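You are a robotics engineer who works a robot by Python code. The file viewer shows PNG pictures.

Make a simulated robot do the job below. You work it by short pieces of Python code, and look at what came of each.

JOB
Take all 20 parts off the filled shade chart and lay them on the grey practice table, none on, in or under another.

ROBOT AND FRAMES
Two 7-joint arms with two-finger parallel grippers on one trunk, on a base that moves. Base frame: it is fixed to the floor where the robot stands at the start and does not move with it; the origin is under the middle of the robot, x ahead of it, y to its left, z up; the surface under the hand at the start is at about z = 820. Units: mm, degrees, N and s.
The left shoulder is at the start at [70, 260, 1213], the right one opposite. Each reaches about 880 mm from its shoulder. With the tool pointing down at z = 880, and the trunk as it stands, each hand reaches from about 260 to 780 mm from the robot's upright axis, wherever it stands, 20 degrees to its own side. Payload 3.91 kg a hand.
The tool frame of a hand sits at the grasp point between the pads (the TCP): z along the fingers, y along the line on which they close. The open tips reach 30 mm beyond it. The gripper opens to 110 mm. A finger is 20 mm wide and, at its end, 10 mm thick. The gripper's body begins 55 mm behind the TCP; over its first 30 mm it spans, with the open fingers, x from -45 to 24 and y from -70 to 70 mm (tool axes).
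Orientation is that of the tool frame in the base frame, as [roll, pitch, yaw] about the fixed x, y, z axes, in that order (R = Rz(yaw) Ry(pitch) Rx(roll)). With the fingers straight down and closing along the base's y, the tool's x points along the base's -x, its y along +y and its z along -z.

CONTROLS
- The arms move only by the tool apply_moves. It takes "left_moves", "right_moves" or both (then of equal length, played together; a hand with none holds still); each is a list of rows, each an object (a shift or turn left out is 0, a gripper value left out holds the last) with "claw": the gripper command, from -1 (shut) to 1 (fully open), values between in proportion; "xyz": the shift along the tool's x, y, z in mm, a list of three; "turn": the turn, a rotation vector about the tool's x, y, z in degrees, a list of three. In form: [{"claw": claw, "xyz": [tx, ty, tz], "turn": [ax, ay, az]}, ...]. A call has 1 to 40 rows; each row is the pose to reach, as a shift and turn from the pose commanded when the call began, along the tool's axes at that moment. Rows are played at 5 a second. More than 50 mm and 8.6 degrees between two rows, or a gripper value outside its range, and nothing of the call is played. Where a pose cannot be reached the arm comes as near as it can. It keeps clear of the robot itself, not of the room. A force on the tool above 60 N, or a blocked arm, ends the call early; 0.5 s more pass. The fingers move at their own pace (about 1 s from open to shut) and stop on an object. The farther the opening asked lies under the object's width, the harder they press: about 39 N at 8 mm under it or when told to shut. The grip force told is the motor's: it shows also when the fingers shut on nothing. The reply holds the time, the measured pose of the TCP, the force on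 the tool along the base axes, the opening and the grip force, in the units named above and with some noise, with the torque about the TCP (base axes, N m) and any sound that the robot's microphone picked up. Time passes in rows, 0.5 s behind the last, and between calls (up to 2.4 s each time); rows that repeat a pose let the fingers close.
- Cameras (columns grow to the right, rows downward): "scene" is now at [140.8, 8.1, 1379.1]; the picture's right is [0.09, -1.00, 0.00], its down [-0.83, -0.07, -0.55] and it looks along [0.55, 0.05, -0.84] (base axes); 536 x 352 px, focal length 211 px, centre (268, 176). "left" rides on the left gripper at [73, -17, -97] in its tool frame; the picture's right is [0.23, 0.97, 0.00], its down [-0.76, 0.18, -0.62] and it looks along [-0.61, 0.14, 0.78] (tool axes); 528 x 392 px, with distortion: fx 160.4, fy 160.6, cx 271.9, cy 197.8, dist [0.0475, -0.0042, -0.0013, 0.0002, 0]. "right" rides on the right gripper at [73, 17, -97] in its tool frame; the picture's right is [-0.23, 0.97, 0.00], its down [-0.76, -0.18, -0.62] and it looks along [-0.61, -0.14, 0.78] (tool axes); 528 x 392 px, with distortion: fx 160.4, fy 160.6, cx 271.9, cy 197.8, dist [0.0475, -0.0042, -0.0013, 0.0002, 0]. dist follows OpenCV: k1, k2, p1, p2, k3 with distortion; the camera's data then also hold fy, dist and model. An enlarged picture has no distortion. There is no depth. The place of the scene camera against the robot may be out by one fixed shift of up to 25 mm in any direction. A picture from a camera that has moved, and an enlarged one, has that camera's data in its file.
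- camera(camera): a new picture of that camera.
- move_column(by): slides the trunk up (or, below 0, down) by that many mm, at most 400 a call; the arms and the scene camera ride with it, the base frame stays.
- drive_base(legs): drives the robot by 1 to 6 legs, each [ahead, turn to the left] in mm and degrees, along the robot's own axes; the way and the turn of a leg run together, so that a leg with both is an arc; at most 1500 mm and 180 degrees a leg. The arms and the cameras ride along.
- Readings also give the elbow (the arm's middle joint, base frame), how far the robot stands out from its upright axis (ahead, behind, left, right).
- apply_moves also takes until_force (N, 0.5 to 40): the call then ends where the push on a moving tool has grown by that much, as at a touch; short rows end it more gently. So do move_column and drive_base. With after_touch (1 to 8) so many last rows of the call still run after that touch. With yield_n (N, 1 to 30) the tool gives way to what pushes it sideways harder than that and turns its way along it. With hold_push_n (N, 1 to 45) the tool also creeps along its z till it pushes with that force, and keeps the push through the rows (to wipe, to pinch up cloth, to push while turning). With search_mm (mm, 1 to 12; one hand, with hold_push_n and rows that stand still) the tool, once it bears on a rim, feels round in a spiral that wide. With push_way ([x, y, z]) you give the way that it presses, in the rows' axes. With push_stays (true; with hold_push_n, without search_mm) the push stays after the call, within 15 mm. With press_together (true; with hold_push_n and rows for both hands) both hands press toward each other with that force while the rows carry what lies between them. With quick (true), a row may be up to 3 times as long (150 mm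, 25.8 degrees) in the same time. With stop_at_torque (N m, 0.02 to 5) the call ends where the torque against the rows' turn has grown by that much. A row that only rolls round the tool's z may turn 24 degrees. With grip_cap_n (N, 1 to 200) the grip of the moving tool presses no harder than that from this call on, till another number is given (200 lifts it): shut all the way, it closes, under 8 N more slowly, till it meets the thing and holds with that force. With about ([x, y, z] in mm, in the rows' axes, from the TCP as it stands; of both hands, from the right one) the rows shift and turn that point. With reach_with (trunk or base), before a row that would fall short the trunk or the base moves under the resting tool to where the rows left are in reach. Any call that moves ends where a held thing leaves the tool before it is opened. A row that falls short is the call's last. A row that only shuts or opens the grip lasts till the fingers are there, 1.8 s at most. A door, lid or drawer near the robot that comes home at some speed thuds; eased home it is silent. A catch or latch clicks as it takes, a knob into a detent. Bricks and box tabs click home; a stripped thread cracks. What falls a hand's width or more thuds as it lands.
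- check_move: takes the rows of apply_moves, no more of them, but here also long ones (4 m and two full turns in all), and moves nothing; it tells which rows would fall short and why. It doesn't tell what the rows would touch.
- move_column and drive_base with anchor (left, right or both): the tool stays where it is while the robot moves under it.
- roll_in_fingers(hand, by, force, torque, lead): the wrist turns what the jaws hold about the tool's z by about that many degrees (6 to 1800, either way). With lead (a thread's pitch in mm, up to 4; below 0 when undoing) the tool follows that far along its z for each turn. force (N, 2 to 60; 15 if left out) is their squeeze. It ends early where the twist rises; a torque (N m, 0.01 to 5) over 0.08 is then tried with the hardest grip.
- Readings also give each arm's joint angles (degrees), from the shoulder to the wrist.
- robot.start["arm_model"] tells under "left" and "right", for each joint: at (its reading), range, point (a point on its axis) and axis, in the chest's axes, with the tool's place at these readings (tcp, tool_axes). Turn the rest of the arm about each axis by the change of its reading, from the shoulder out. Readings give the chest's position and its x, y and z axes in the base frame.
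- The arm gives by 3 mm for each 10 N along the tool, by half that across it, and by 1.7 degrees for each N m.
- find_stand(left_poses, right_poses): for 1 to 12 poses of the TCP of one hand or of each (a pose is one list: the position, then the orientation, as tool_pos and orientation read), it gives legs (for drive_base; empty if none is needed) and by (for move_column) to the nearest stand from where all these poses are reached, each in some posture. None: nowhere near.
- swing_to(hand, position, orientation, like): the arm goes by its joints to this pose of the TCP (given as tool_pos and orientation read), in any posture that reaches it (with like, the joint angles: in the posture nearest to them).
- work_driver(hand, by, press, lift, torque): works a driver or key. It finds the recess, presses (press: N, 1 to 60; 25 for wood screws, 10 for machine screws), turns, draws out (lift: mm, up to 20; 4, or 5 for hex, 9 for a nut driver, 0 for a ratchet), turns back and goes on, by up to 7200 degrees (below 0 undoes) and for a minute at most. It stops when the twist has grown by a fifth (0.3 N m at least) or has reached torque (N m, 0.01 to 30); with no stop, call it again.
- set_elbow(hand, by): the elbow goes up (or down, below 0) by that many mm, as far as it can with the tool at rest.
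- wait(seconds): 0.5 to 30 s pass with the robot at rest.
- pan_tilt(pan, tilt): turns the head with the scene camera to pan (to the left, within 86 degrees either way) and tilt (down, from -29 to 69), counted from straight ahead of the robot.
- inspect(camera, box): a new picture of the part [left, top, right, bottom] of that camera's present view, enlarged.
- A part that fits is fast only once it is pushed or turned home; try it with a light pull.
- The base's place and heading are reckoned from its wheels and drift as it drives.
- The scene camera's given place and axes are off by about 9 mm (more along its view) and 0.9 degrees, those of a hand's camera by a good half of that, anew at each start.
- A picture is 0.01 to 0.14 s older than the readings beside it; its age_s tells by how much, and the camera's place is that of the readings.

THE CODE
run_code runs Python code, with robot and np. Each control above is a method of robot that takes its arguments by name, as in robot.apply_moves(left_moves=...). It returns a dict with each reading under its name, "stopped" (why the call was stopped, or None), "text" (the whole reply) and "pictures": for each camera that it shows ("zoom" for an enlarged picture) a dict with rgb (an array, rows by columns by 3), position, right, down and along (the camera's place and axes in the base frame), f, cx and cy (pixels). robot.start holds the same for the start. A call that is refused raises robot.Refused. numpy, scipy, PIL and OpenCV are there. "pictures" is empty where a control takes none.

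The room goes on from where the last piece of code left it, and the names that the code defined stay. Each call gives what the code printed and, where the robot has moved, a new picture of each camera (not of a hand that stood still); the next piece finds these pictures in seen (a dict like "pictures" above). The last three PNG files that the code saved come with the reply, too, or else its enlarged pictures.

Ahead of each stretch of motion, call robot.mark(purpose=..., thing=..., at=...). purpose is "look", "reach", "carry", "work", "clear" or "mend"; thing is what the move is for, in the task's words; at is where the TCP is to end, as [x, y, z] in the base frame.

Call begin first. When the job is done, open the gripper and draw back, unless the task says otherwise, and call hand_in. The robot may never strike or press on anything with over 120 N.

Request:
begin()

```text
The code runs in /workdir/runs/start0.
time: 0.0
left_tool_pos: [560.9, 242.1, 1142.2]
left_orientation: [-180.0, -0.1, -180.0]
left_force: [0.6, 0.2, -0.6]
left_torque: [-0.01, 0.0, 0.04]
left_width: 109.7
left_grip_force: 0.2
left_joint angles: [124.6, 24.9, -114.1, 87.4, -83.6, 31.4, 147.6]
left_elbow: [372.2, 392.2, 1402.6]
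right_tool_pos: [584.7, -246.0, 1093.4]
right_orientation: [-180.0, 0.0, 179.9]
right_force: [-0.2, 0.3, 0.2]
right_torque: [0.0, 0.01, -0.04]
right_width: 109.9
right_grip_force: 0.0
right_joint angles: [116.9, 24.7, -111.6, 83.0, -83.6, 25.3, 145.0]
right_elbow: [391.2, -392.9, 1364.0]
trunk travel left (down, up): [-723.0, 217.0]
robot x, y, heading: [-2.1, 0.4, -0.2]
stands out: [637.0, 284.0, 474.0, 473.0]
chest position: [0.8, -0.1, 1214.3]
chest axes: [[1.0, 0.0, -0.0002], [0.0, 1.0, 0.0], [0.0002, 0.0, 1.0]]
head pan, tilt: [5.1, 56.8]
at 0 s; pictures: scene, right, left
```

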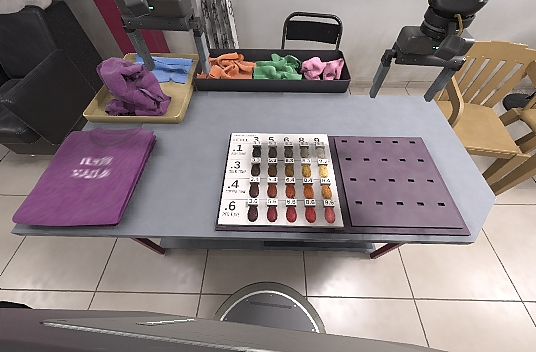

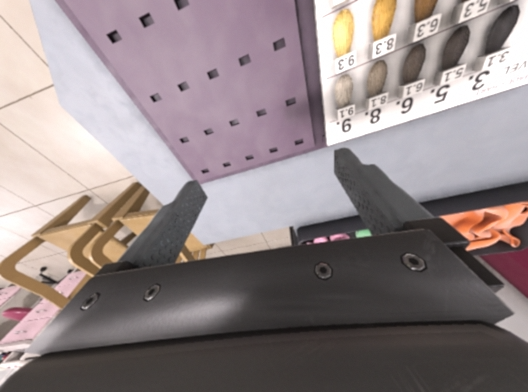

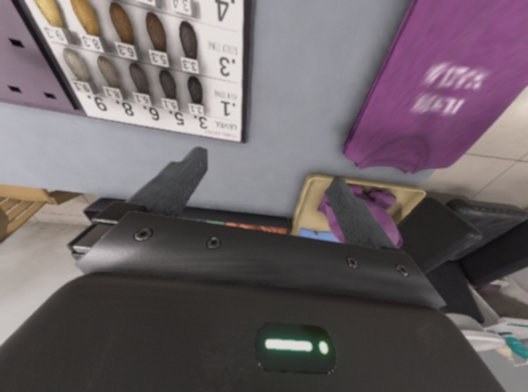

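```python
import numpy as np, cv2
from PIL import Image
print(robot.start.keys())
for k,v in robot.start['pictures'].items():
    print(k,{a:b for a,b in v.items() if a!='rgb'})
r1=robot.inspect(camera='scene',box=[205,120,355,240])
r2=robot.inspect(camera='scene',box=[240,180,310,230])
r3=robot.inspect(camera='scene',box=[0,40,536,300])
for i,r in enumerate([r1,r2,r3]):
    p=r['pictures']['zoom']; print({a:b for a,b in p.items() if a!='rgb'},p['rgb'].shape)
    Image.fromarray(p['rgb']).save(f'z{i}.png')
print(robot.start['arm_model'])
```

```text
dict_keys(['stopped', 'text', 'time', 'left_tool_pos', 'left_orientation', 'left_force', 'left_torque', 'left_width', 'left_grip_force', 'left_joint angles', 'left_elbow', 'right_tool_pos', 'right_orientation', 'right_force', 'right_torque', 'right_width', 'right_grip_force', 'right_joint angles', 'right_elbow', 'trunk travel left (down, up)', 'robot x, y, heading', 'stands out', 'chest position', 'chest axes', 'head pan, tilt', 'pictures', 'arm_model'])
scene {'position': array([ 140.8,    8.1, 1379.1]), 'right': array([ 0.0892, -0.996 ,  0.    ]), 'down': array([-0.8336, -0.0746, -0.5473]), 'along': array([ 0.5451,  0.0488, -0.8369]), 'f': 211.2, 'cx': 268.0, 'cy': 176.0, 'age_s': 0.071}
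right {'position': array([ 511.1, -228. , 1192.3]), 'right': array([ 2.260e-01,  9.742e-01, -3.000e-04]), 'down': array([ 0.762 , -0.1766,  0.6231]), 'along': array([ 0.6069, -0.141 , -0.7822]), 'f': 160.4, 'cx': 271.9, 'cy': 197.8, 'fy': 160.6, 'dist': array([ 0.0475, -0.0042, -0.0013,  0.0002,  0.    ]), 'model': 'radial', 'age_s': 0.093}
left {'position': array([ 487. ,  225. , 1238.5]), 'right': array([-2.262e-01,  9.741e-01, -4.000e-04]), 'down': array([0.7621, 0.1771, 0.6228]), 'along': array([ 0.6067,  0.1406, -0.7824]), 'f': 160.4, 'cx': 271.9, 'cy': 197.8, 'fy': 160.6, 'dist': array([ 0.0475, -0.0042, -0.0013,  0.0002,  0.    ]), 'model': 'radial', 'age_s': 0.082}
{'position': array([ 140.8,    8.1, 1379.1]), 'right': array([ 0.0892, -0.996 ,  0.    ]), 'down': array([-0.8336, -0.0746, -0.5473]), 'along': array([ 0.5451,  0.0488, -0.8369]), 'f': 619.6, 'cx': 232.8, 'cy': 164.3, 'age_s': 0.071} (352, 536, 3)
{'position': array([ 140.8,    8.1, 1379.1]), 'right': array([ 0.0892, -0.996 ,  0.    ]), 'down': array([-0.8336, -0.0746, -0.5473]), 'along': array([ 0.5451,  0.0488, -0.8369]), 'f': 1487.1, 'cx': 218.7, 'cy': -28.2, 'age_s': 0.071} (352, 536, 3)
{'position': array([ 140.8,    8.1, 1379.1]), 'right': array([ 0.0892, -0.996 ,  0.    ]), 'down': array([-0.8336, -0.0746, -0.5473]), 'along': array([ 0.5451,  0.0488, -0.8369]), 'f': 211.2, 'cx': 268.0, 'cy': 176.0, 'age_s': 0.071} (352, 536, 3)
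{'left': {'at': [124.61, 24.88, -114.08, 87.45, -83.65, 31.38, 147.64], 'range': [[-66.0, 170.0], [-23.0, 147.0], [-147.0, 147.0], [2.0, 144.0], [-84.0, 84.0], [-115.0, 115.0], [-172.0, 172.0]], 'point': [[69.7, 187.8, 0.1], [69.7, 260.1, 0.1], [154.5, 307.9, 58.6], [369.2, 393.7, 191.5], [526.4, 220.2, 185.7], [560.4, 241.8, 119.4], [560.4, 241.7, 64.4]], 'axis': [[0.0, -1.0, 0.0], [-0.5681, 0.0, 0.823], [-0.7466, -0.4207, -0.5154], [0.3774, 0.3701, -0.8489], [-0.7214, -0.4572, -0.5201], [-0.5353, 0.8447, 0.0], [0.0006, 0.0004, 1.0]], 'slides': [False, False, False, False, False, False, False], 'tcp': [560.3, 241.7, -70.6], 'tool_axes': [[-1.0, 0.0, 0.0006], [0.0, 1.0, -0.0004], [-0.0006, -0.0004, -1.0]]}, 'right': {'at': [116.92, 24.74, -111.56, 82.97, -83.65, 25.26, 145.0], 'range': [[-66.0, 170.0], [-23.0, 147.0], [-147.0, 147.0], [2.0, 144.0], [-84.0, 84.0], [-115.0, 115.0], [-172.0, 172.0]], 'point': [[69.7, -187.8, 0.1], [69.7, -260.2, 0.1], [161.7, -307.7, 46.8], [392.1, -392.3, 151.1], [556.3, -225.7, 141.1], [583.4, -244.7, 71.0], [583.4, -244.7, 16.0]], 'axis': [[0.0, -1.0, 0.0], [0.453, 0.0, -0.8915], [0.8097, -0.4185, 0.4114], [-0.2842, 0.3338, 0.8988], [0.7408, -0.5187, 0.4268], [0.5735, 0.8192, 0.0002], [0.0003, 0.0001, -1.0]], 'slides': [False, False, False, False, False, False, False], 'tcp': [583.5, -244.7, -119.0], 'tool_axes': [[-1.0, 0.0, -0.0003], [0.0, 1.0, 0.0001], [0.0003, 0.0001, -1.0]]}}
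at 0 s; pictures: z0.png, z1.png, z2.png
```

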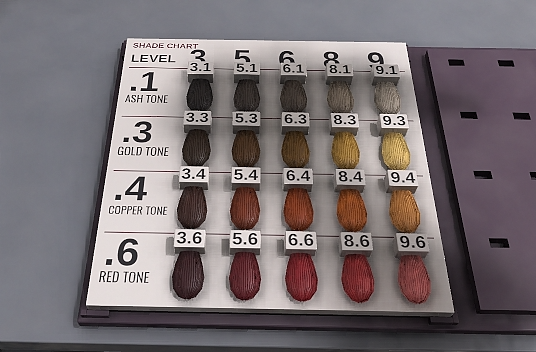

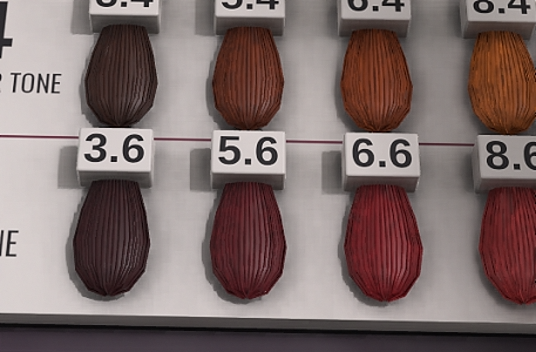

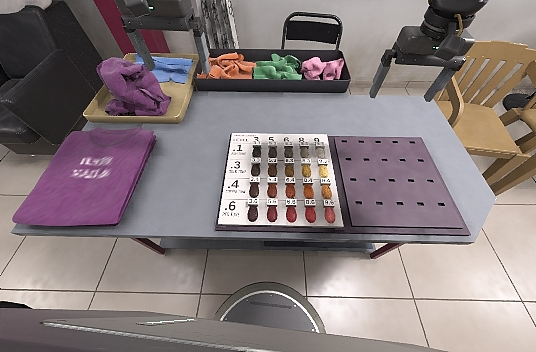

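```python
def zoom(cam,box,name=None,scale=2):
    p=robot.inspect(camera=cam,box=box)['pictures']['zoom']
    if name:
        im=Image.fromarray(p['rgb']); im=im.resize((im.width*scale,im.height*scale),Image.LANCZOS); im.save(name)
    return p
a=zoom('scene',[300,125,390,185],'z0.png')
b=zoom('right',[310,0,528,160],'z1.png')
c=zoom('left',[20,0,260,160],'z2.png')
for p in (a,b,c): print({a:b for a,b in p.items() if a!='rgb'},p['rgb'].shape)
```

```text
{'position': array([ 140.8,    8.1, 1379.1]), 'right': array([ 0.0892, -0.996 ,  0.    ]), 'down': array([-0.8336, -0.0746, -0.5473]), 'along': array([ 0.5451,  0.0488, -0.8369]), 'f': 1239.3, 'cx': -183.7, 'cy': 299.2, 'age_s': 0.071} (352, 536, 3)
{'position': array([ 511.1, -228. , 1192.3]), 'right': array([ 2.260e-01,  9.742e-01, -3.000e-04]), 'down': array([ 0.762 , -0.1766,  0.6231]), 'along': array([ 0.6069, -0.141 , -0.7822]), 'f': 415.8, 'cx': -88.4, 'cy': 481.8, 'age_s': 0.093} (393, 528, 3)
{'position': array([ 487. ,  225. , 1238.5]), 'right': array([-2.262e-01,  9.741e-01, -4.000e-04]), 'down': array([0.7621, 0.1771, 0.6228]), 'along': array([ 0.6067,  0.1406, -0.7824]), 'f': 382.4, 'cx': 554.8, 'cy': 446.1, 'age_s': 0.082} (393, 528, 3)
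at 0 s; pictures: z0.png, z1.png, z2.png
```

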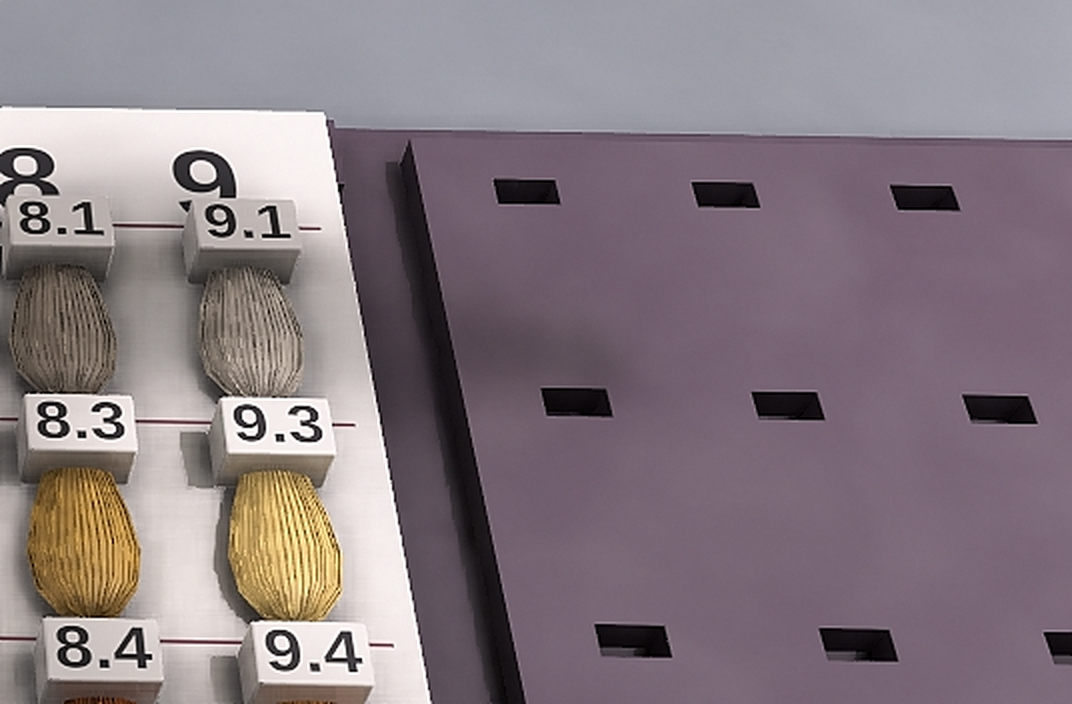

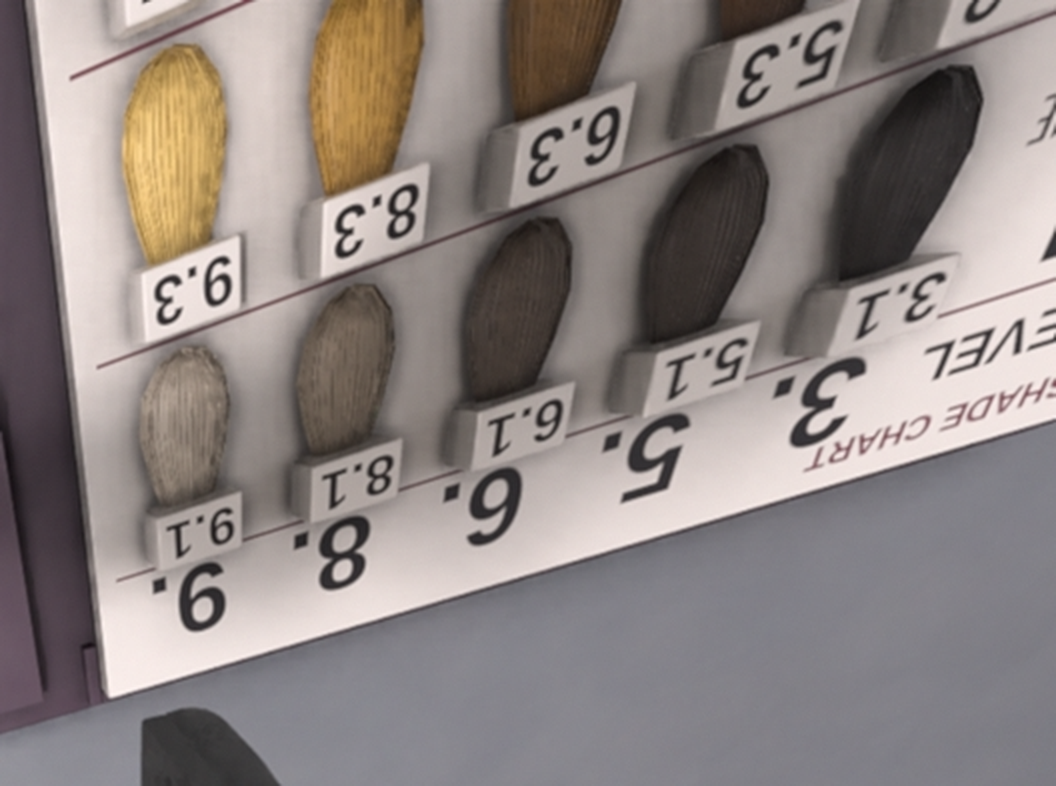

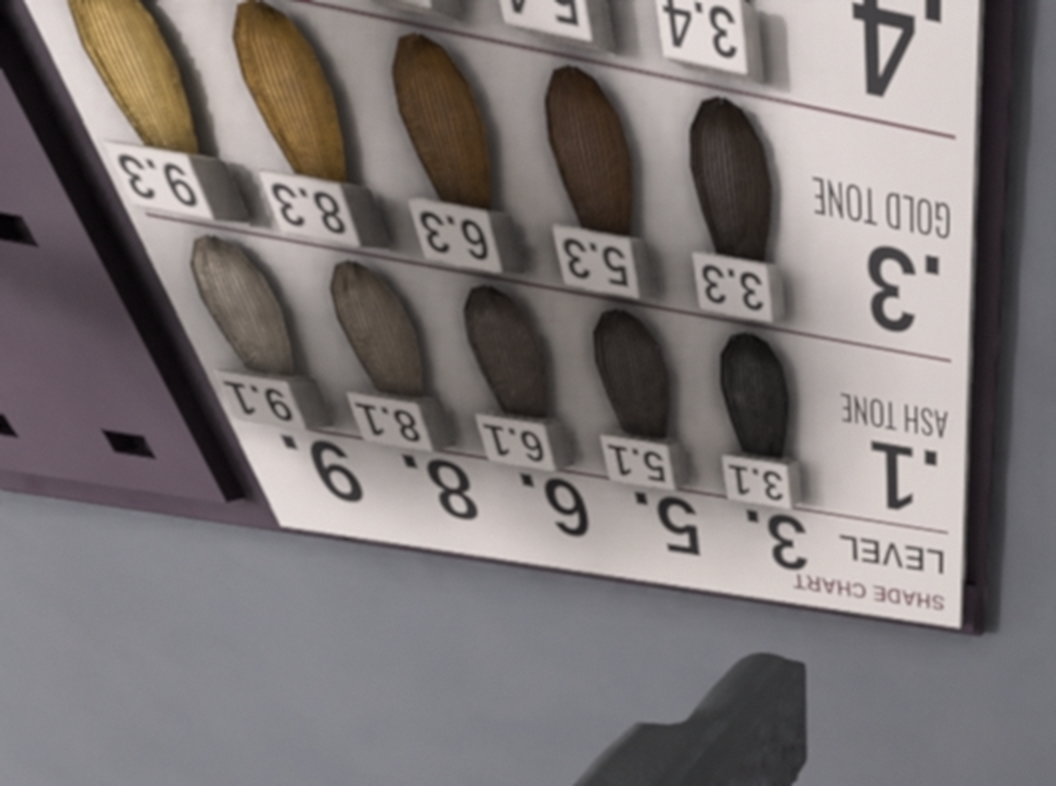

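```python
def ray(p,u,v):
    if 'dist' in p and p.get('dist') is not None and np.any(p['dist']):
        K=np.array([[p['f'],0,p['cx']],[0,p.get('fy',p['f']),p['cy']],[0,0,1]])
        x,y=cv2.undistortPoints(np.array([[[u,v]]],float),K,np.array(p['dist']))[0,0]
    else:
        x=(u-p['cx'])/p['f']; y=(v-p['cy'])/p.get('fy',p['f'])
    d=x*np.array(p['right'])+y*np.array(p['down'])+np.array(p['along'])
    return np.array(p['position'],float),d/np.linalg.norm(d)
def onz(p,u,v,z):
    o,d=ray(p,u,v); return o+d*(z-o[2])/d[2]
def tri(obs):
    A=np.zeros((3,3));B=np.zeros(3);rs=[]
    for p,u,v in obs:
        o,d=ray(p,u,v);M=np.eye(3)-np.outer(d,d);A+=M;B+=M@o;rs.append((o,M))
    X=np.linalg.solve(A,B)
    return X,[round(float(np.linalg.norm(M@(X-o))),1) for o,M in rs]
def proj(p,X):
    X=np.atleast_2d(np.array(X,float))-p['position']
    c=np.stack([X@p['right'],X@p['down'],X@p['along']],1)
    if 'dist' in p and p.get('dist') is not None and np.any(p['dist']):
        K=np.array([[p['f'],0,p['cx']],[0,p.get('fy',p['f']),p['cy']],[0,0,1]])
        return cv2.projectPoints(c,np.zeros(3),np.zeros(3),K,np.array(p['dist']))[0][:,0]
    return np.stack([c[:,0]/c[:,2]*p['f']+p['cx'],c[:,1]/c[:,2]*p.get('fy',p['f'])+p['cy']],1)
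np.set_printoptions(precision=1,suppress=True,linewidth=150)
# 9.3 label centre
print(tri([(a,276/2,424/2),(b,192/2,289/2),(c,160/2,180/2)]))
print(tri([(b,192/2,289/2),(c,160/2,180/2)]))
print('9.1',tri([(a,245/2,223/2),(b,199/2,530/2),(c,262/2,398/2)]),tri([(b,199/2,530/2),(c,262/2,398/2)]))
print('3.1',tri([(b,893/2,305/2),(c,757/2,482/2)]))
print('card corner',tri([(a,326/2,112/2),(b,108/2,696/2),(c,281/2,525/2)]),tri([(b,108/2,696/2),(c,281/2,525/2)]))
S0=robot.start['pictures']['scene']
for n,uv in dict(fl=(12,233),fr=(472,242),r=(495,196),br=(436,97),b=(195,92),cardfl=(218,224),cardfr=(343,227),cardbl=(232,133),cardbr=(329,135),towelfr=(118,224),towelbr=(157,131),tray=(183,124)).items():
    print(n,onz(S0,*uv,820))
```

```text
(array([ 536.5, -118.3,  867.2]), [6.3, 2.9, 5.1])
(array([ 535.1, -116.4,  861.6]), [1.1, 1.1])
9.1 (array([ 604.6, -113.1,  866.5]), [7.0, 1.8, 5.8]) (array([ 603.9, -110.9,  860.9]), [0.5, 0.5])
3.1 (array([586.7,  90.9, 867.5]), [0.7, 0.7])
card corner (array([ 665.5, -142. ,  849.8]), [7.2, 1.6, 5.9]) (array([ 665.3, -139.8,  844.5]), [1.1, 1.1])
fl [261.2 709.9 820. ]
fr [ 346.5 -511.4  820. ]
r [ 494.4 -639.1  820. ]
br [ 961.4 -624.7  820. ]
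b [904.5 389.8 820. ]
cardfl [335.4 163.8 820. ]
cardfr [ 357.4 -178.2  820. ]
cardbl [680.  188.3 820. ]
cardbr [ 701.5 -163.6  820. ]
towelfr [310.8 438.  820. ]
towelbr [665.4 464.6 820. ]
tray [709.7 380.8 820. ]
at 0 s; pictures: none, as the robot has not moved
```

```python
def ortho(ps,z,xr,yr,s):
    # image: up = +x, left = +y
    xs=np.arange(xr[1],xr[0],-1/s); ys=np.arange(yr[1],yr[0],-1/s)
    Y,X=np.meshgrid(ys,xs); P=np.stack([X.ravel(),Y.ravel(),np.full(X.size,z)],1)
    out=np.zeros(X.shape+(3,),np.uint8)
    for p in ps:
        uv=proj(p,P).astype(np.float32); u=uv[:,0].reshape(X.shape); v=uv[:,1].reshape(X.shape)
        front=((P-p['position'])@p['along']>0).reshape(X.shape)
        h,w=p['rgb'].shape[:2]
        m=(u>=1)&(u<w-2)&(v>=1)&(v<h-2)&front
        im=cv2.remap(p['rgb'],u,v,cv2.INTER_CUBIC)
        out[m]=im[m]
    return out
def grid(im,xr,yr,s,step=50):
    im=im.copy()
    for x in range(int(np.ceil(xr[0]/step))*step,xr[1],step):
        r=int((xr[1]-x)*s); ov=im.copy(); cv2.line(ov,(0,r),(im.shape[1],r),(0,255,0),1); im=cv2.addWeighted(ov,.4,im,.6,0); cv2.putText(im,str(x),(2,r-2),0,0.4,(255,255,0),1)
    for y in range(int(np.ceil(yr[0]/step))*step,yr[1],step):
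        c=int((yr[1]-y)*s); ov=im.copy(); cv2.line(ov,(c,0),(c,im.shape[0]),(0,255,0),1); im=cv2.addWeighted(ov,.4,im,.6,0); cv2.putText(im,str(y),(c+2,12),0,0.4,(255,255,0),1)
    return im
def tiles(cam,box,nx,ny,ov=3):
    l,t,r,b=box;w=(r-l)/nx;h=(b-t)/ny;ps=[]
    W,H=(536,352) if cam=='scene' else (528,392)
    for i in range(nx):
        for j in range(ny):
            ps.append(zoom(cam,[max(0,int(l+i*w-ov)),max(0,int(t+j*h-ov)),min(W,int(l+(i+1)*w+ov)),min(H,int(t+(j+1)*h+ov))]))
    return ps
T0=tiles('scene',[0,40,520,260],4,3)
im=ortho(T0,820,(220,1050),(-700,760),1)
Image.fromarray(grid(im,(220,1050),(-700,760),1,100)).save('z0.png')
T1=tiles('scene',[205,125,355,235],2,2)
im=ortho(T1,864,(300,700),(-200,200),3)
Image.fromarray(grid(im,(300,700),(-200,200),3)).save('z1.png')
```

```text
at 0 s; pictures: z0.png, z1.png
```

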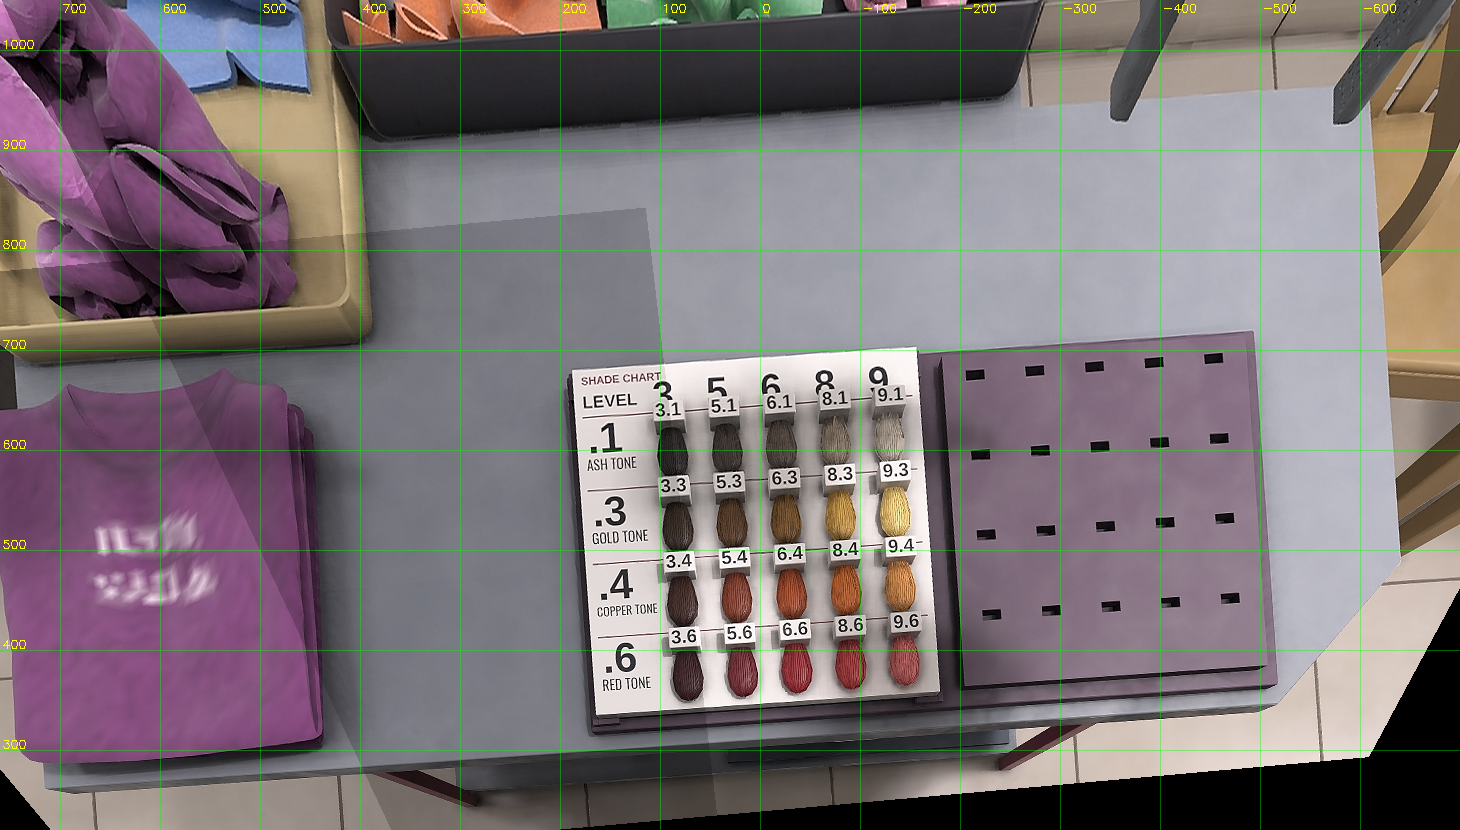

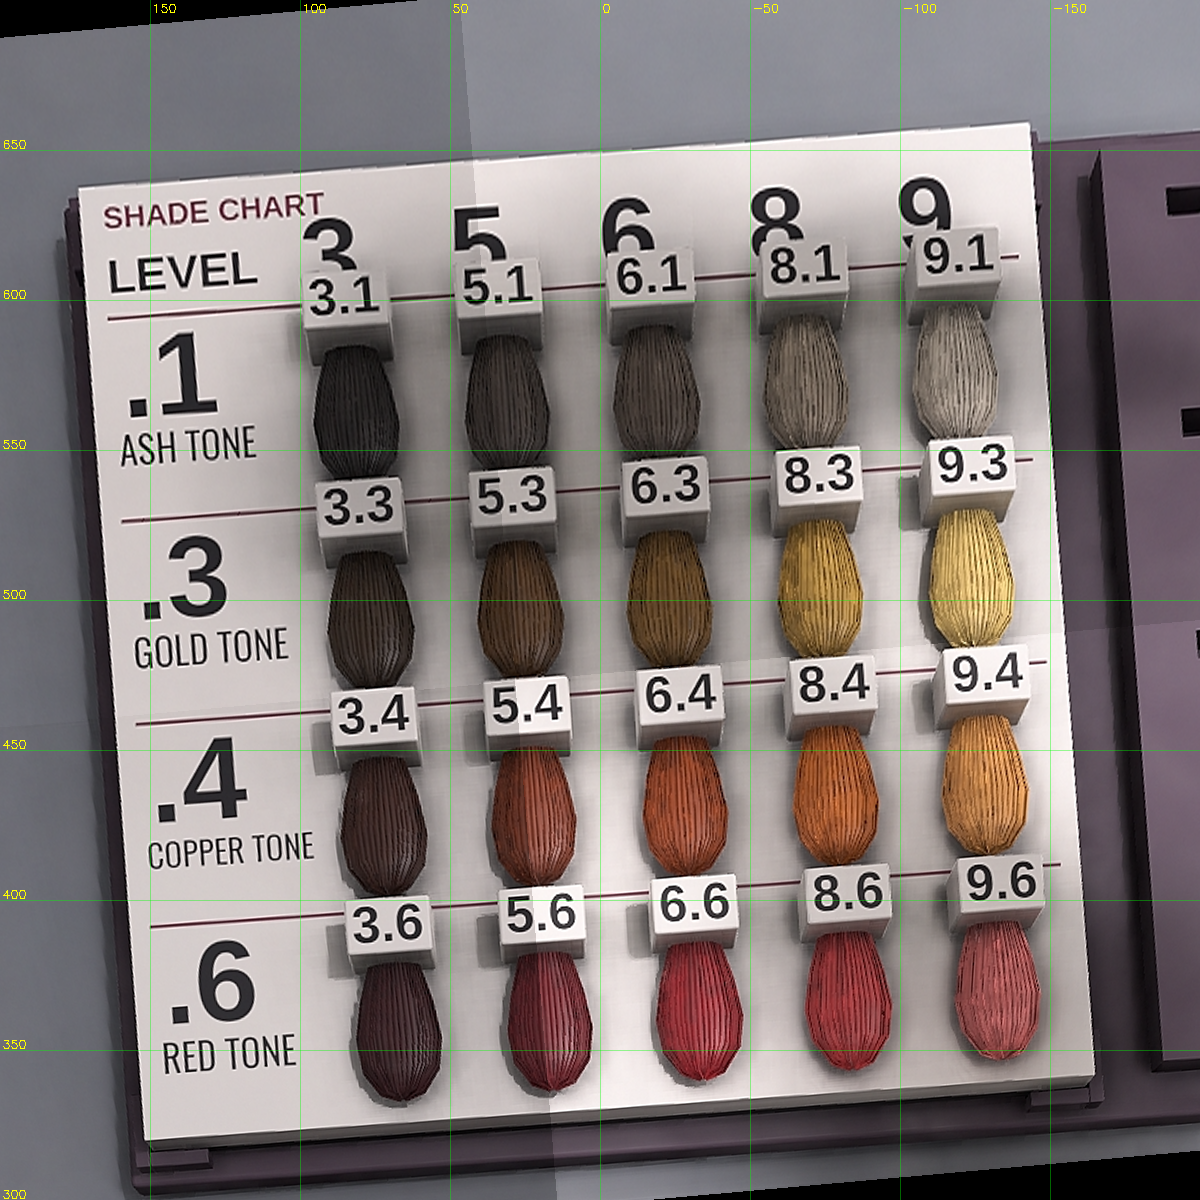

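```python
TL=tiles('left',[0,0,440,200],4,2)
TR=tiles('right',[240,0,528,200],3,2)
xr,yr=(440,760),(-200,200)
i1=grid(ortho(TL,864,xr,yr,2),xr,yr,2); i2=grid(ortho(TR,864,xr,yr,2),xr,yr,2)
Image.fromarray(np.hstack([i1,i2])).save('z0.png')
xr,yr=(380,900),(100,560)
Image.fromarray(grid(ortho(TL,820,xr,yr,2),xr,yr,2)).save('z1.png')
p1=zoom('scene',[208,205,258,238]);p2=zoom('scene',[320,207,370,240])
Image.fromarray(np.hstack([p1['rgb'],p2['rgb']])).save('z2.png')
```

```text
at 0 s; pictures: z0.png, z1.png, z2.png
```

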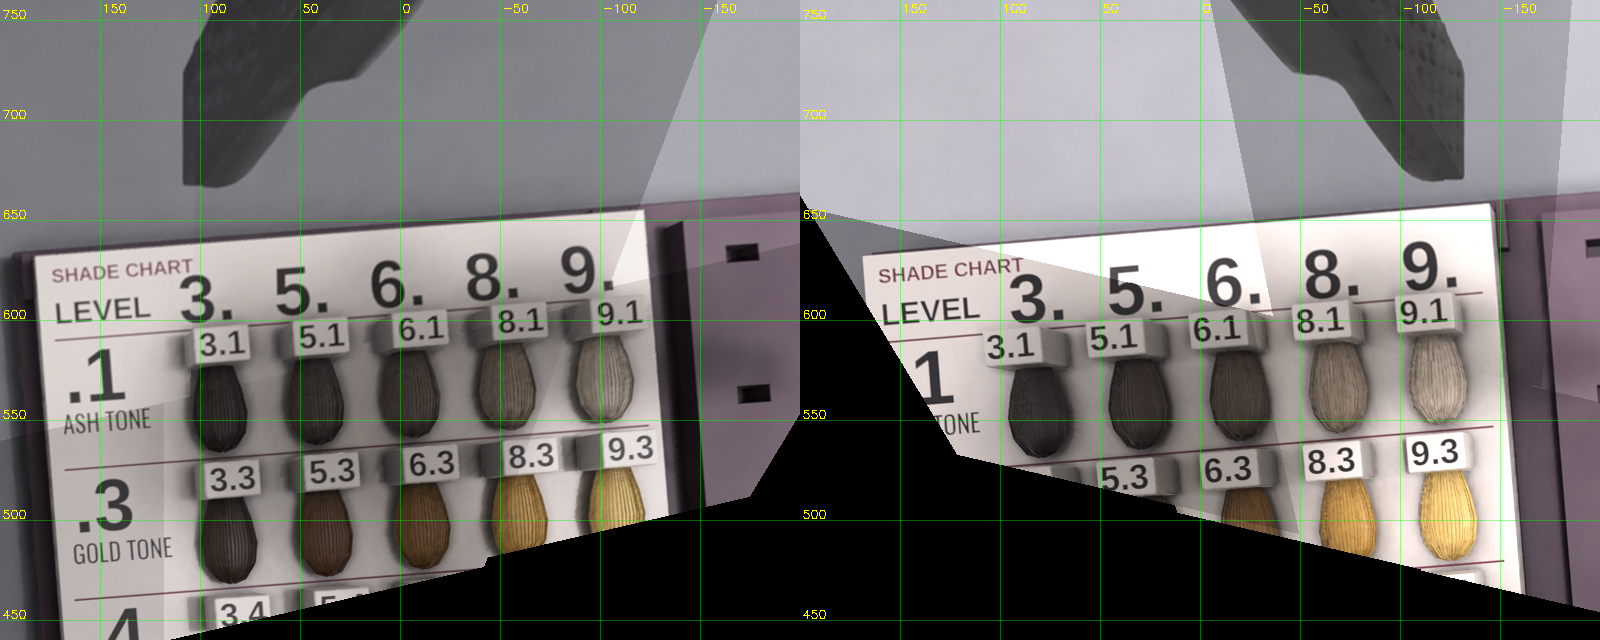

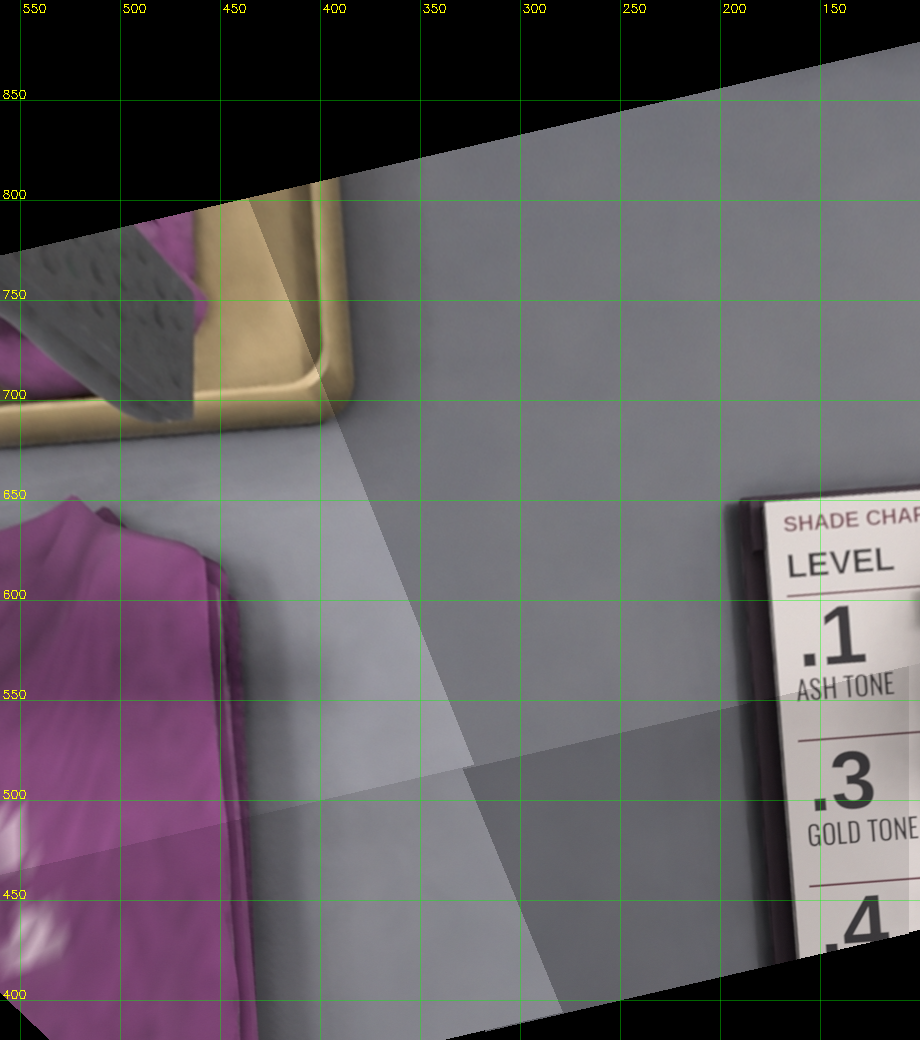

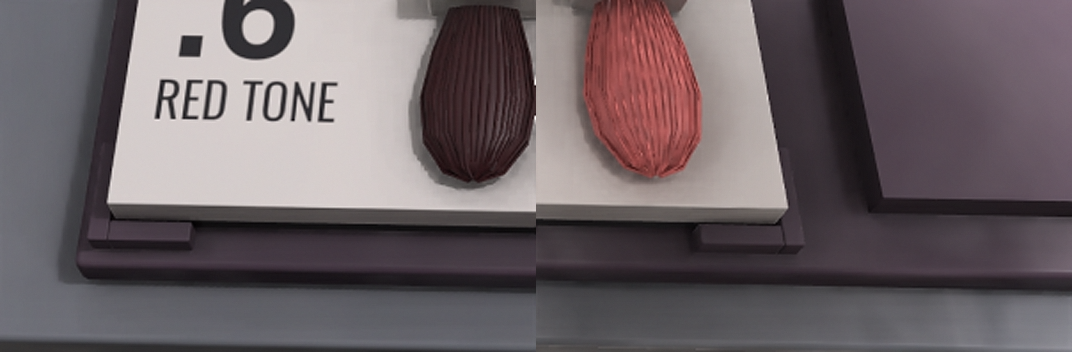

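```python
from scipy.spatial.transform import Rotation as Rot, Slerp
from scipy.interpolate import PchipInterpolator
def Rt(yaw=4.0,lean=0.0,side=0.0):
    # lean>0: fingers point down and ahead (hair tip dips)
    return (Rot.from_euler('z',yaw,degrees=True)*Rot.from_euler('y',-lean,degrees=True)*Rot.from_euler('x',side,degrees=True)).as_matrix()@np.diag([-1.,1,-1])
def Rof(o): return Rot.from_euler('xyz',o,degrees=True).as_matrix()
cmd={h:dict(p=np.array(robot.start[h+'_tool_pos'],float),R=Rof(robot.start[h+'_orientation']),w=110.) for h in('left','right')}
def torows(h,poses):
    p0,R0=cmd[h]['p'],cmd[h]['R'];rows=[]
    for p,R,w in poses:
        r={'xyz':[float(v) for v in R0.T@(np.array(p,float)-p0)],'turn':[float(v) for v in Rot.from_matrix(R0.T@R).as_rotvec(degrees=True)]}
        if w is not None: r['claw']=float(np.clip(w/55-1,-1,1))
        rows.append(r)
    return rows
def chk(h,poses):
    return robot.check_move(**{h+'_moves':torows(h,poses)})['text']
print(chk('left',[([587,90,930],Rt(),None),([587,90,880],Rt(),None),([378,75,880],Rt(),None),([392,-128,880],Rt(),None),([602,-113,880],Rt(),None),([602,-113,930],Rt(),None)]))
print(chk('left',[([587,90,930],Rt(),None),([370,390,865],Rt(4,10),None),([380,220,865],Rt(4,10),None),([620,400,865],Rt(4,10),None),([720,340,865],Rt(4,10),None),([760,280,865],Rt(4,10),None),([780,170,865],Rt(4,10),None),([780,60,865],Rt(4,10),None),([780,-60,865],Rt(4,10),None)]))
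print(chk('right',[([602,-113,930],Rt(),None),([602,-113,880],Rt(),None),([392,-128,880],Rt(),None),([388,-26,880],Rt(),None),([770,-350,865],Rt(4,10),None),([770,-250,865],Rt(4,10),None),([765,-120,865],Rt(4,10),None),([760,0,865],Rt(4,10),None),([755,60,865],Rt(4,10),None)]))
```

```text
left hand would fall short: row 3, 4, 5, 6 (row 3: joint 5, 7 at its end (1 is at the shoulder); short by 133.0 mm and 0.0 degrees; no clear posture reaches the last pose from here; it does with the base 100.0 mm ahead and 0.0 to the left; it does with the tool turned by [-15.0, -1.0, 0.0] degrees about the base axes; with reach_with the robot looks for a place from which the rows are in reach)
left hand would fall short: row 3, 4, 6, 7, 8, 9 (row 3: joint 3, 7 at its end (1 is at the shoulder); short by 107.0 mm and 0.0 degrees; no clear posture reaches the last pose from here; it does with the base 200.0 mm ahead and 0.0 to the left; with reach_with the robot looks for a place from which the rows are in reach)
right hand would fall short: row 3, 4, 5, 6, 7, 8, 9 (row 3: joint 5, 7 at its end (1 is at the shoulder); short by 75.0 mm and 0.0 degrees; no clear posture reaches the last pose from here; it does with the base 100.0 mm ahead and 0.0 to the left and the trunk moved by -150.0; with reach_with the robot looks for a place from which the rows are in reach)
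at 0 s; pictures: scene
```

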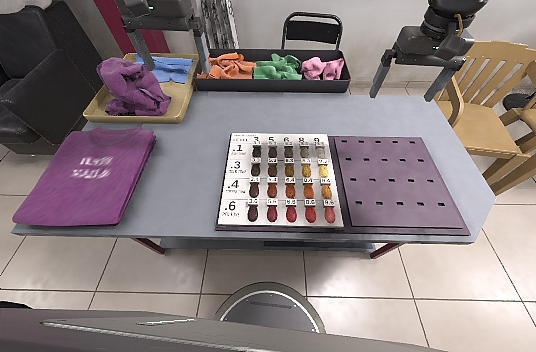

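```python
from scipy.optimize import least_squares
AM=robot.start['arm_model']
def fk(h,q,chest=np.array([0.8,-0.1,1214.3]),pts=False):
    m=AM[h];R=np.eye(3);t=np.zeros(3);P=[]
    for i in range(7):
        a=np.array(m['axis'][i]);a=a/np.linalg.norm(a);p=np.array(m['point'][i])
        P.append(R@p+t+chest)
        th=np.radians(q[i]-m['at'][i]);K=np.array([[0,-a[2],a[1]],[a[2],0,-a[0]],[-a[1],a[0],0]])
        Ri=np.eye(3)+np.sin(th)*K+(1-np.cos(th))*K@K
        t=R@(p-Ri@p)+t;R=R@Ri
    pos=R@np.array(m['tcp'])+t+chest;Rr=R@np.array(m['tool_axes']).T
    return (pos,Rr,P) if pts else (pos,Rr)
def ik(h,p,R,q0=None,dz=0,reg=0.003):
    m=AM[h];lo,hi=np.array(m['range']).T
    q0=np.clip(np.array(m['at'] if q0 is None else q0,float),lo+.5,hi-.5)
    ch=np.array([0.8,-0.1,1214.3+dz])
    def f(q):
        pp,RR=fk(h,q,ch);return np.r_[pp-p,3*Rot.from_matrix(RR@R.T).as_rotvec(degrees=True),reg*(q-q0)]
    s=least_squares(f,q0,bounds=(lo,hi),max_nfev=60)
    return s.x,np.linalg.norm(s.fun[:6]),fk(h,s.x,ch,True)[2][3]
for yaw in (4,184):
  for dz in (0,-150):
    print('yaw',yaw,'dz',dz)
    for p in [[587,90,880],[378,75,880],[385,-26,880],[392,-128,880],[595,-11,880],[602,-113,880],[370,390,865],[380,220,865],[620,400,865],[700,340,865],[700,240,865]]:
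        q0=np.array(AM['left']['at']); 
        if yaw>90:q0[6]-=180
        q,e,el=ik('left',np.array(p,float),Rt(yaw),q0,dz);print(p,q,round(e,1),el)
```

```text
yaw 4 dz 0
[587, 90, 880] [  94.6    4.9 -116.4   72.6  -66.3   11.9  163.1] 0.0 [ 449.8  265.  1231. ]
[378, 75, 880] [ 75.6  18.7 -87.9 111.  -84.   -4.8 172. ] 60.5 [ 427.6  352.3 1124.1]
[385, -26, 880] [ 78.9  -0.7 -91.8  91.4 -84.   -0.9 172. ] 61.2 [ 441.3  224.3 1140.7]
[392, -128, 880] [ 82.7 -22.6 -97.5  64.5 -84.    4.  172. ] 44.4 [ 405.    86.5 1167.7]
[595, -11, 880] [  93.1  -12.  -119.9   53.2  -66.5   20.3  162.7] 0.0 [ 435.4  155.1 1219. ]
[602, -113, 880] [  91.6  -23.  -123.1   41.3  -60.3   24.3  166. ] 23.4 [ 409.1   88.3 1206.9]
[370, 390, 865] [  99.9   61.  -125.4  127.2  -65.4  -11.8  156.1] 0.0 [ 275.8  578.9 1231.9]
[380, 220, 865] [ 74.6  40.6 -89.1 125.3 -84.  -11.2 172. ] 28.1 [ 367.   483.  1133.4]
[620, 400, 865] [  93.8   33.2 -122.4   63.1  -63.8   16.1  126.7] 0.0 [ 401.8  445.5 1219.6]
[700, 340, 865] [  90.2   10.2 -147.    32.   -51.    45.5  132.5] 0.0 [ 446.   310.6 1189.7]
[700, 240, 865] [  90.5    2.3 -143.1   33.6  -54.1   42.1  139.3] 0.0 [ 449.6  256.6 1192.9]
yaw 4 dz -150
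[587, 90, 880] [ 109.8    6.1 -111.9   76.6  -75.5   23.6  163.7] 0.0 [ 431.3  272.  1182. ]
[378, 75, 880] [103.2  14.  -92.8 109.5 -84.   25.8 172. ] 79.3 [ 435.6  321.7 1148.4]
[385, -26, 880] [107.2  -7.7 -98.4  88.4 -84.   31.2 172. ] 75.8 [ 426.3  179.1 1169.6]
[392, -128, 880] [107.8 -23.  -98.9  68.8 -84.   31.3 172. ] 57.5 [ 392.3   84.  1162.7]
[595, -11, 880] [ 108.7  -10.8 -114.9   57.2  -75.9   30.7  161.8] 0.0 [ 421.7  161.3 1169.7]
[602, -113, 880] [ 110.6  -23.  -125.7   47.9  -61.    41.6  172. ] 19.8 [ 393.7   89.  1166.8]
[370, 390, 865] [ 124.4   63.2 -119.6  135.7  -80.6   11.6  163.5] 0.0 [ 239.6  585.7 1161.9]
[380, 220, 865] [101.5  41.8 -91.7 129.2 -84.   17.7 172. ] 48.4 [ 367.2  489.3 1124.1]
[620, 400, 865] [ 111.    33.4 -124.9   67.8  -75.2   24.7  126.2] 0.0 [ 384.6  447.4 1166.3]
[700, 340, 865] [ 105.4   10.4 -147.    36.7  -65.4   51.6  124.2] 0.0 [ 439.2  311.5 1138.9]
[700, 240, 865] [ 105.7    3.  -141.3   39.1  -67.1   48.3  132.9] 0.0 [ 441.9  260.6 1143.5]
yaw 184 dz 0
[587, 90, 880] [  94.6    5.  -116.4   72.6  -66.3   11.9  -16.9] 0.0 [ 449.8  265.1 1231. ]
[378, 75, 880] [  94.4    7.4 -112.   121.6  -69.3   -7.2   26. ] 0.0 [ 449.2  280.5 1232.2]
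[385, -26, 880] [  93.2   -6.7 -108.8  106.   -70.7   -2.1   25.8] 0.0 [ 442.9  186.8 1225.5]
[392, -128, 880] [  92.5  -21.3 -108.1   84.4  -71.3    4.1   20. ] 0.0 [ 412.4   94.9 1219.5]
[595, -11, 880] [  93.1  -12.  -119.8   53.2  -66.5   20.2  -17.4] 0.0 [ 435.5  155.3 1218.9]
[602, -113, 880] [  91.6  -23.  -123.1   41.3  -60.4   24.3  -14. ] 23.3 [ 409.1   88.3 1206.9]
[370, 390, 865] [  99.7   61.1 -125.2  127.2  -65.5  -11.8  -24. ] 0.0 [ 275.6  579.1 1231.5]
[380, 220, 865] [  94.8   30.9 -119.   130.1  -66.5  -13.5    9.3] 0.0 [ 409.2  431.2 1227.6]
[620, 400, 865] [  94.5   33.  -124.4   63.6  -62.4   17.1  -52.3] 0.0 [ 402.3  444.4 1223. ]
[700, 340, 865] [  90.    10.2 -146.6   31.5  -51.6   45.4  -48.1] 0.0 [ 446.   310.  1188.5]
[700, 240, 865] [  90.5    2.3 -143.1   33.7  -54.    42.1  -40.6] 0.0 [ 449.6  256.8 1193.1]
yaw 184 dz -150
[587, 90, 880] [ 109.8    6.2 -111.8   76.6  -75.5   23.6  -16.3] 0.0 [ 431.3  272.1 1182.1]
[378, 75, 880] [111.8  11.1 -98.1 128.  -73.8  14.5  31.4] 0.0 [ 422.4  303.1 1200.3]
[385, -26, 880] [111.5  -3.7 -97.5 111.9 -73.6  16.6  30.6] 0.0 [ 421.6  204.8 1198.2]
[392, -128, 880] [110.6 -18.7 -96.7  89.5 -76.6  19.5  23.4] 0.0 [ 398.1  109.4 1183.4]
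[595, -11, 880] [ 108.4  -10.8 -114.1   56.8  -76.7   30.1  -18.8] 0.0 [ 422.3  161.6 1168. ]
[602, -113, 880] [ 112.5  -23.  -129.9   50.8  -54.4   44.4   -2.5] 19.6 [ 391.4   90.3 1175.7]
[370, 390, 865] [ 124.4   63.2 -119.6  135.7  -80.6   11.6  -16.5] 0.0 [ 239.5  585.8 1161.8]
[380, 220, 865] [ 115.9   34.  -109.5  138.8  -71.1   10.7   17. ] 0.0 [ 371.9  447.3 1199.5]
[620, 400, 865] [ 111.8   33.2 -126.8   68.4  -73.8   25.7  -53. ] 0.0 [ 384.2  446.3 1169.7]
[700, 340, 865] [ 105.4   10.4 -147.    36.7  -65.4   51.6  -55.8] 0.0 [ 439.2  311.7 1139. ]
[700, 240, 865] [ 105.9    3.1 -141.7   39.7  -66.3   48.5  -46.3] 0.0 [ 441.6  261.5 1145. ]
at 0 s; pictures: none, as the robot has not moved
```

```python
def Rz(a): return Rot.from_euler('z',a,degrees=True).as_matrix()
def uv2(u,v,z): return Rz(4)@np.array([u,v,z],float)
P31=Rz(-4)@np.array([587,90,880.]);print(P31)
picks=[uv2(P31[0]-70*i,P31[1]-51*j,880) for j in range(5) for i in range(4)]
slots=[uv2(u,v,865) for u in (415,497,579,661) for v in (190,245,300,355)]+[uv2(743,v,865) for v in (80,135,190,245)]
lo,hi=np.array(AM['left']['range']).T
for hd in (-6,-8,-10,-12):
    print('heading',hd)
    q0=np.array([94,5,-116,72,-66,12,-17.])
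    for p,ln in [(picks[0],0),(picks[3],0),(picks[16],0),(picks[16]+[0,0,60],0),(picks[19],0),(slots[0],12),(slots[1],12),(slots[1]+[0,0,70],12),(slots[15],12),(slots[16],12),(slots[19],12),(slots[19],0)]:
        q,e,el=ik('left',Rz(-hd)@p,Rz(-hd)@Rt(4,ln)@Rz(180),q0);print('  ',p,q,round(e,1),'margin',np.minimum(q-lo,hi-q).min().round(1))
print(onz(S0,268,283,300),onz(S0,268,283,0),onz(S0,165,253,0),onz(S0,372,257,0))
```

```text
[591.8  48.8 880. ]
heading -6
   [587.  90. 880.] [  95.    14.5 -115.6   81.9  -66.5    8.2  -12. ] 0.0 margin 17.5
   [377.5  75.4 880. ] [  93.5   13.4 -111.8  127.6  -71.    -9.8   31.9] 0.0 margin 13.0
   [ 601.2 -113.5  880. ] [  92.8  -23.  -134.6   38.4  -59.7   36.    -9.6] 0.0 margin 0.0
   [ 601.2 -113.5  940. ] [  97.   -22.  -124.    36.6  -71.8   32.9  -18. ] 0.0 margin 1.0
   [ 391.7 -128.2  880. ] [  89.7  -14.1 -104.2   90.4  -75.8   -0.4   24.5] 0.0 margin 8.2
   [400.7 218.5 865. ] [  96.4   33.  -126.3  138.7  -67.5  -31.3   21. ] 0.0 margin 5.3
   [396.9 273.4 865. ] [  96.8   45.8 -127.3  139.6  -65.9  -32.6    8.3] 0.0 margin 4.4
   [396.9 273.4 935. ] [ 121.5   38.  -147.   144.   -50.2  -21.8    9.7] 5.6 margin 0.0
   [634.6 400.2 865. ] [  97.    49.1 -124.    81.9  -53.4    0.1  -45.8] 0.0 margin 23.0
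   [735.6 131.6 865. ] [  90.     6.6 -123.4   43.6  -58.    13.8  -35.4] 0.0 margin 23.6
   [724.1 296.2 865. ] [  93.3   27.  -125.9   57.5  -52.8   11.6  -42.8] 0.0 margin 21.1
   [724.1 296.2 865. ] [  89.8   14.3 -140.4   32.1  -57.1   40.6  -49.6] 0.0 margin 6.6
heading -8
   [587.  90. 880.] [  95.3   17.6 -115.7   84.8  -66.5    7.2  -10.5] 0.0 margin 17.5
   [377.5  75.4 880. ] [  93.5   15.3 -112.1  129.6  -71.3  -10.7   33.9] 0.0 margin 12.7
   [ 601.2 -113.5  880. ] [  88.   -19.6 -115.3   31.   -75.    19.9  -24.4] 0.0 margin 3.4
   [ 601.2 -113.5  940. ] [  97.5  -17.1 -119.7   43.   -72.5   28.   -15.5] 0.0 margin 5.9
   [ 391.7 -128.2  880. ] [  89.5  -11.8 -104.    92.7  -76.2   -1.1   26.5] 0.0 margin 7.8
   [400.7 218.5 865. ] [  96.5   34.8 -127.4  140.4  -67.9  -32.6   22.8] 0.0 margin 3.6
   [396.9 273.4 865. ] [  97.    48.2 -128.3  141.2  -66.3  -33.8    9.3] 0.0 margin 2.8
   [396.9 273.4 935. ] [ 121.7   41.8 -147.   144.   -51.7  -20.3    8.6] 11.5 margin 0.0
   [634.6 400.2 865. ] [  98.    52.4 -125.3   84.1  -53.1   -0.7  -45.3] 0.0 margin 21.7
   [735.6 131.6 865. ] [  91.1   10.8 -123.4   49.3  -57.3   11.8  -32.7] 0.0 margin 23.6
   [724.1 296.2 865. ] [  94.    30.8 -125.8   61.1  -52.8    9.9  -41.8] 0.0 margin 21.2
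   [724.1 296.2 865. ] [  89.6   19.  -131.7   34.2  -63.    33.2  -54.4] 0.0 margin 15.3
heading -10
   [587.  90. 880.] [  95.5   20.6 -115.8   87.5  -66.4    6.2   -9. ] 0.0 margin 17.6
   [377.5  75.4 880. ] [  94.9   16.5 -114.6  131.5  -69.2  -11.5   35.9] 0.0 margin 12.5
   [ 601.2 -113.5  880. ] [  89.8  -14.  -115.3   41.5  -72.5   18.5  -17.6] 0.0 margin 9.0
   [ 601.2 -113.5  940. ] [  97.8  -12.6 -116.8   48.5  -73.    24.4  -13. ] 0.0 margin 10.4
   [ 391.7 -128.2  880. ] [  90.2   -9.8 -104.9   95.2  -75.1   -1.1   28.9] 0.0 margin 8.9
   [400.7 218.5 865. ] [  96.7   36.6 -128.9  142.1  -68.   -34.    24.5] 0.0 margin 1.9
   [396.9 273.4 865. ] [  96.6   50.9 -128.6  142.8  -67.2  -35.    10.4] 0.0 margin 1.2
   [396.9 273.4 935. ] [ 122.1   45.8 -147.   144.   -53.4  -18.8    7.5] 17.3 margin 0.0
   [634.6 400.2 865. ] [  99.    55.7 -126.2   86.1  -53.1   -1.6  -45.1] 0.0 margin 20.8
   [735.6 131.6 865. ] [  92.    14.7 -123.6   54.2  -56.8   10.1  -30.5] 0.0 margin 23.4
   [724.1 296.2 865. ] [  95.1   34.2 -127.1   64.6  -51.9    8.9  -40.3] 0.0 margin 19.9
   [724.1 296.2 865. ] [  91.3   24.2 -130.5   41.4  -61.8   29.7  -51.5] 0.0 margin 16.5
heading -12
   [587.  90. 880.] [  95.8   23.7 -116.    90.2  -66.3    5.3   -7.6] 0.0 margin 17.7
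   [377.5  75.4 880. ] [  95.8   17.9 -116.5  133.5  -67.9  -12.5   37.9] 0.0 margin 10.5
   [ 601.2 -113.5  880. ] [  91.5   -9.7 -117.    49.3  -69.6   18.6  -11.9] 0.0 margin 13.3
   [ 601.2 -113.5  940. ] [  98.2   -8.6 -115.5   53.8  -72.7   22.2  -10.1] 0.0 margin 11.3
   [ 391.7 -128.2  880. ] [  89.9   -7.6 -104.5   97.4  -75.6   -1.9   30.8] 0.0 margin 8.4
   [400.7 218.5 865. ] [  97.5   37.9 -131.4  143.7  -67.1  -35.7   26.1] 0.0 margin 0.3
   [396.9 273.4 865. ] [ 100.6   51.3 -136.2  144.   -62.4  -37.    10.3] 0.0 margin 0.0
   [396.9 273.4 935. ] [ 122.7   49.9 -147.   144.   -55.2  -17.3    6.2] 22.8 margin 0.0
   [634.6 400.2 865. ] [  99.2   59.4 -125.7   87.9  -53.9   -2.7  -45.4] 0.0 margin 21.3
   [735.6 131.6 865. ] [  92.7   18.5 -123.3   58.3  -56.7    8.2  -29. ] 0.0 margin 23.7
   [724.1 296.2 865. ] [  95.7   37.8 -127.    67.5  -52.1    7.3  -39.7] 0.0 margin 20.0
   [724.1 296.2 865. ] [  92.4   28.7 -129.7   46.8  -61.3   27.   -49.7] 0.0 margin 17.3
[259.7  18.8 300. ] [292.8  21.7   0. ] [403.8 683.2  -0. ] [ 495.6 -611.4    0. ]
at 0 s; pictures: none, as the robot has not moved
```

```python
robot.mark(purpose='reach',thing='parts on the filled shade chart',at=[592,151,1142])
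r=robot.drive_base(legs=[[0,-9]])
print(r['text'])
```

```text
time: 1.7
left_tool_pos: [592.3, 149.1, 1141.8]
left_orientation: [-179.9, -0.1, 170.7]
left_force: [0.3, -1.2, 0.1]
left_torque: [0.04, 0.01, 0.01]
left_width: 109.7
left_grip_force: 0.0
left_joint angles: [124.6, 24.9, -114.0, 87.5, -83.7, 31.3, 147.7]
left_elbow: [431.0, 327.9, 1404.5]
right_tool_pos: [536.0, -334.9, 1094.7]
right_orientation: [180.0, -0.1, 170.7]
right_force: [0.6, 0.3, 0.1]
right_torque: [-0.02, -0.02, -0.01]
right_width: 109.9
right_grip_force: 0.0
right_joint angles: [116.9, 24.7, -111.5, 83.0, -83.7, 25.2, 145.0]
right_elbow: [322.9, -452.4, 1362.2]
trunk travel left (down, up): [-723.0, 217.0]
robot x, y, heading: [1.2, -2.4, -9.4]
stands out: [637.0, 284.0, 475.0, 471.0]
chest position: [0.9, 0.5, 1211.9]
chest axes: [[0.987, -0.1608, -0.0002], [0.1608, 0.987, -0.001], [0.0003, 0.0009, 1.0]]
head pan, tilt: [5.1, 56.8]
at 2 s; pictures: scene, right, left
```

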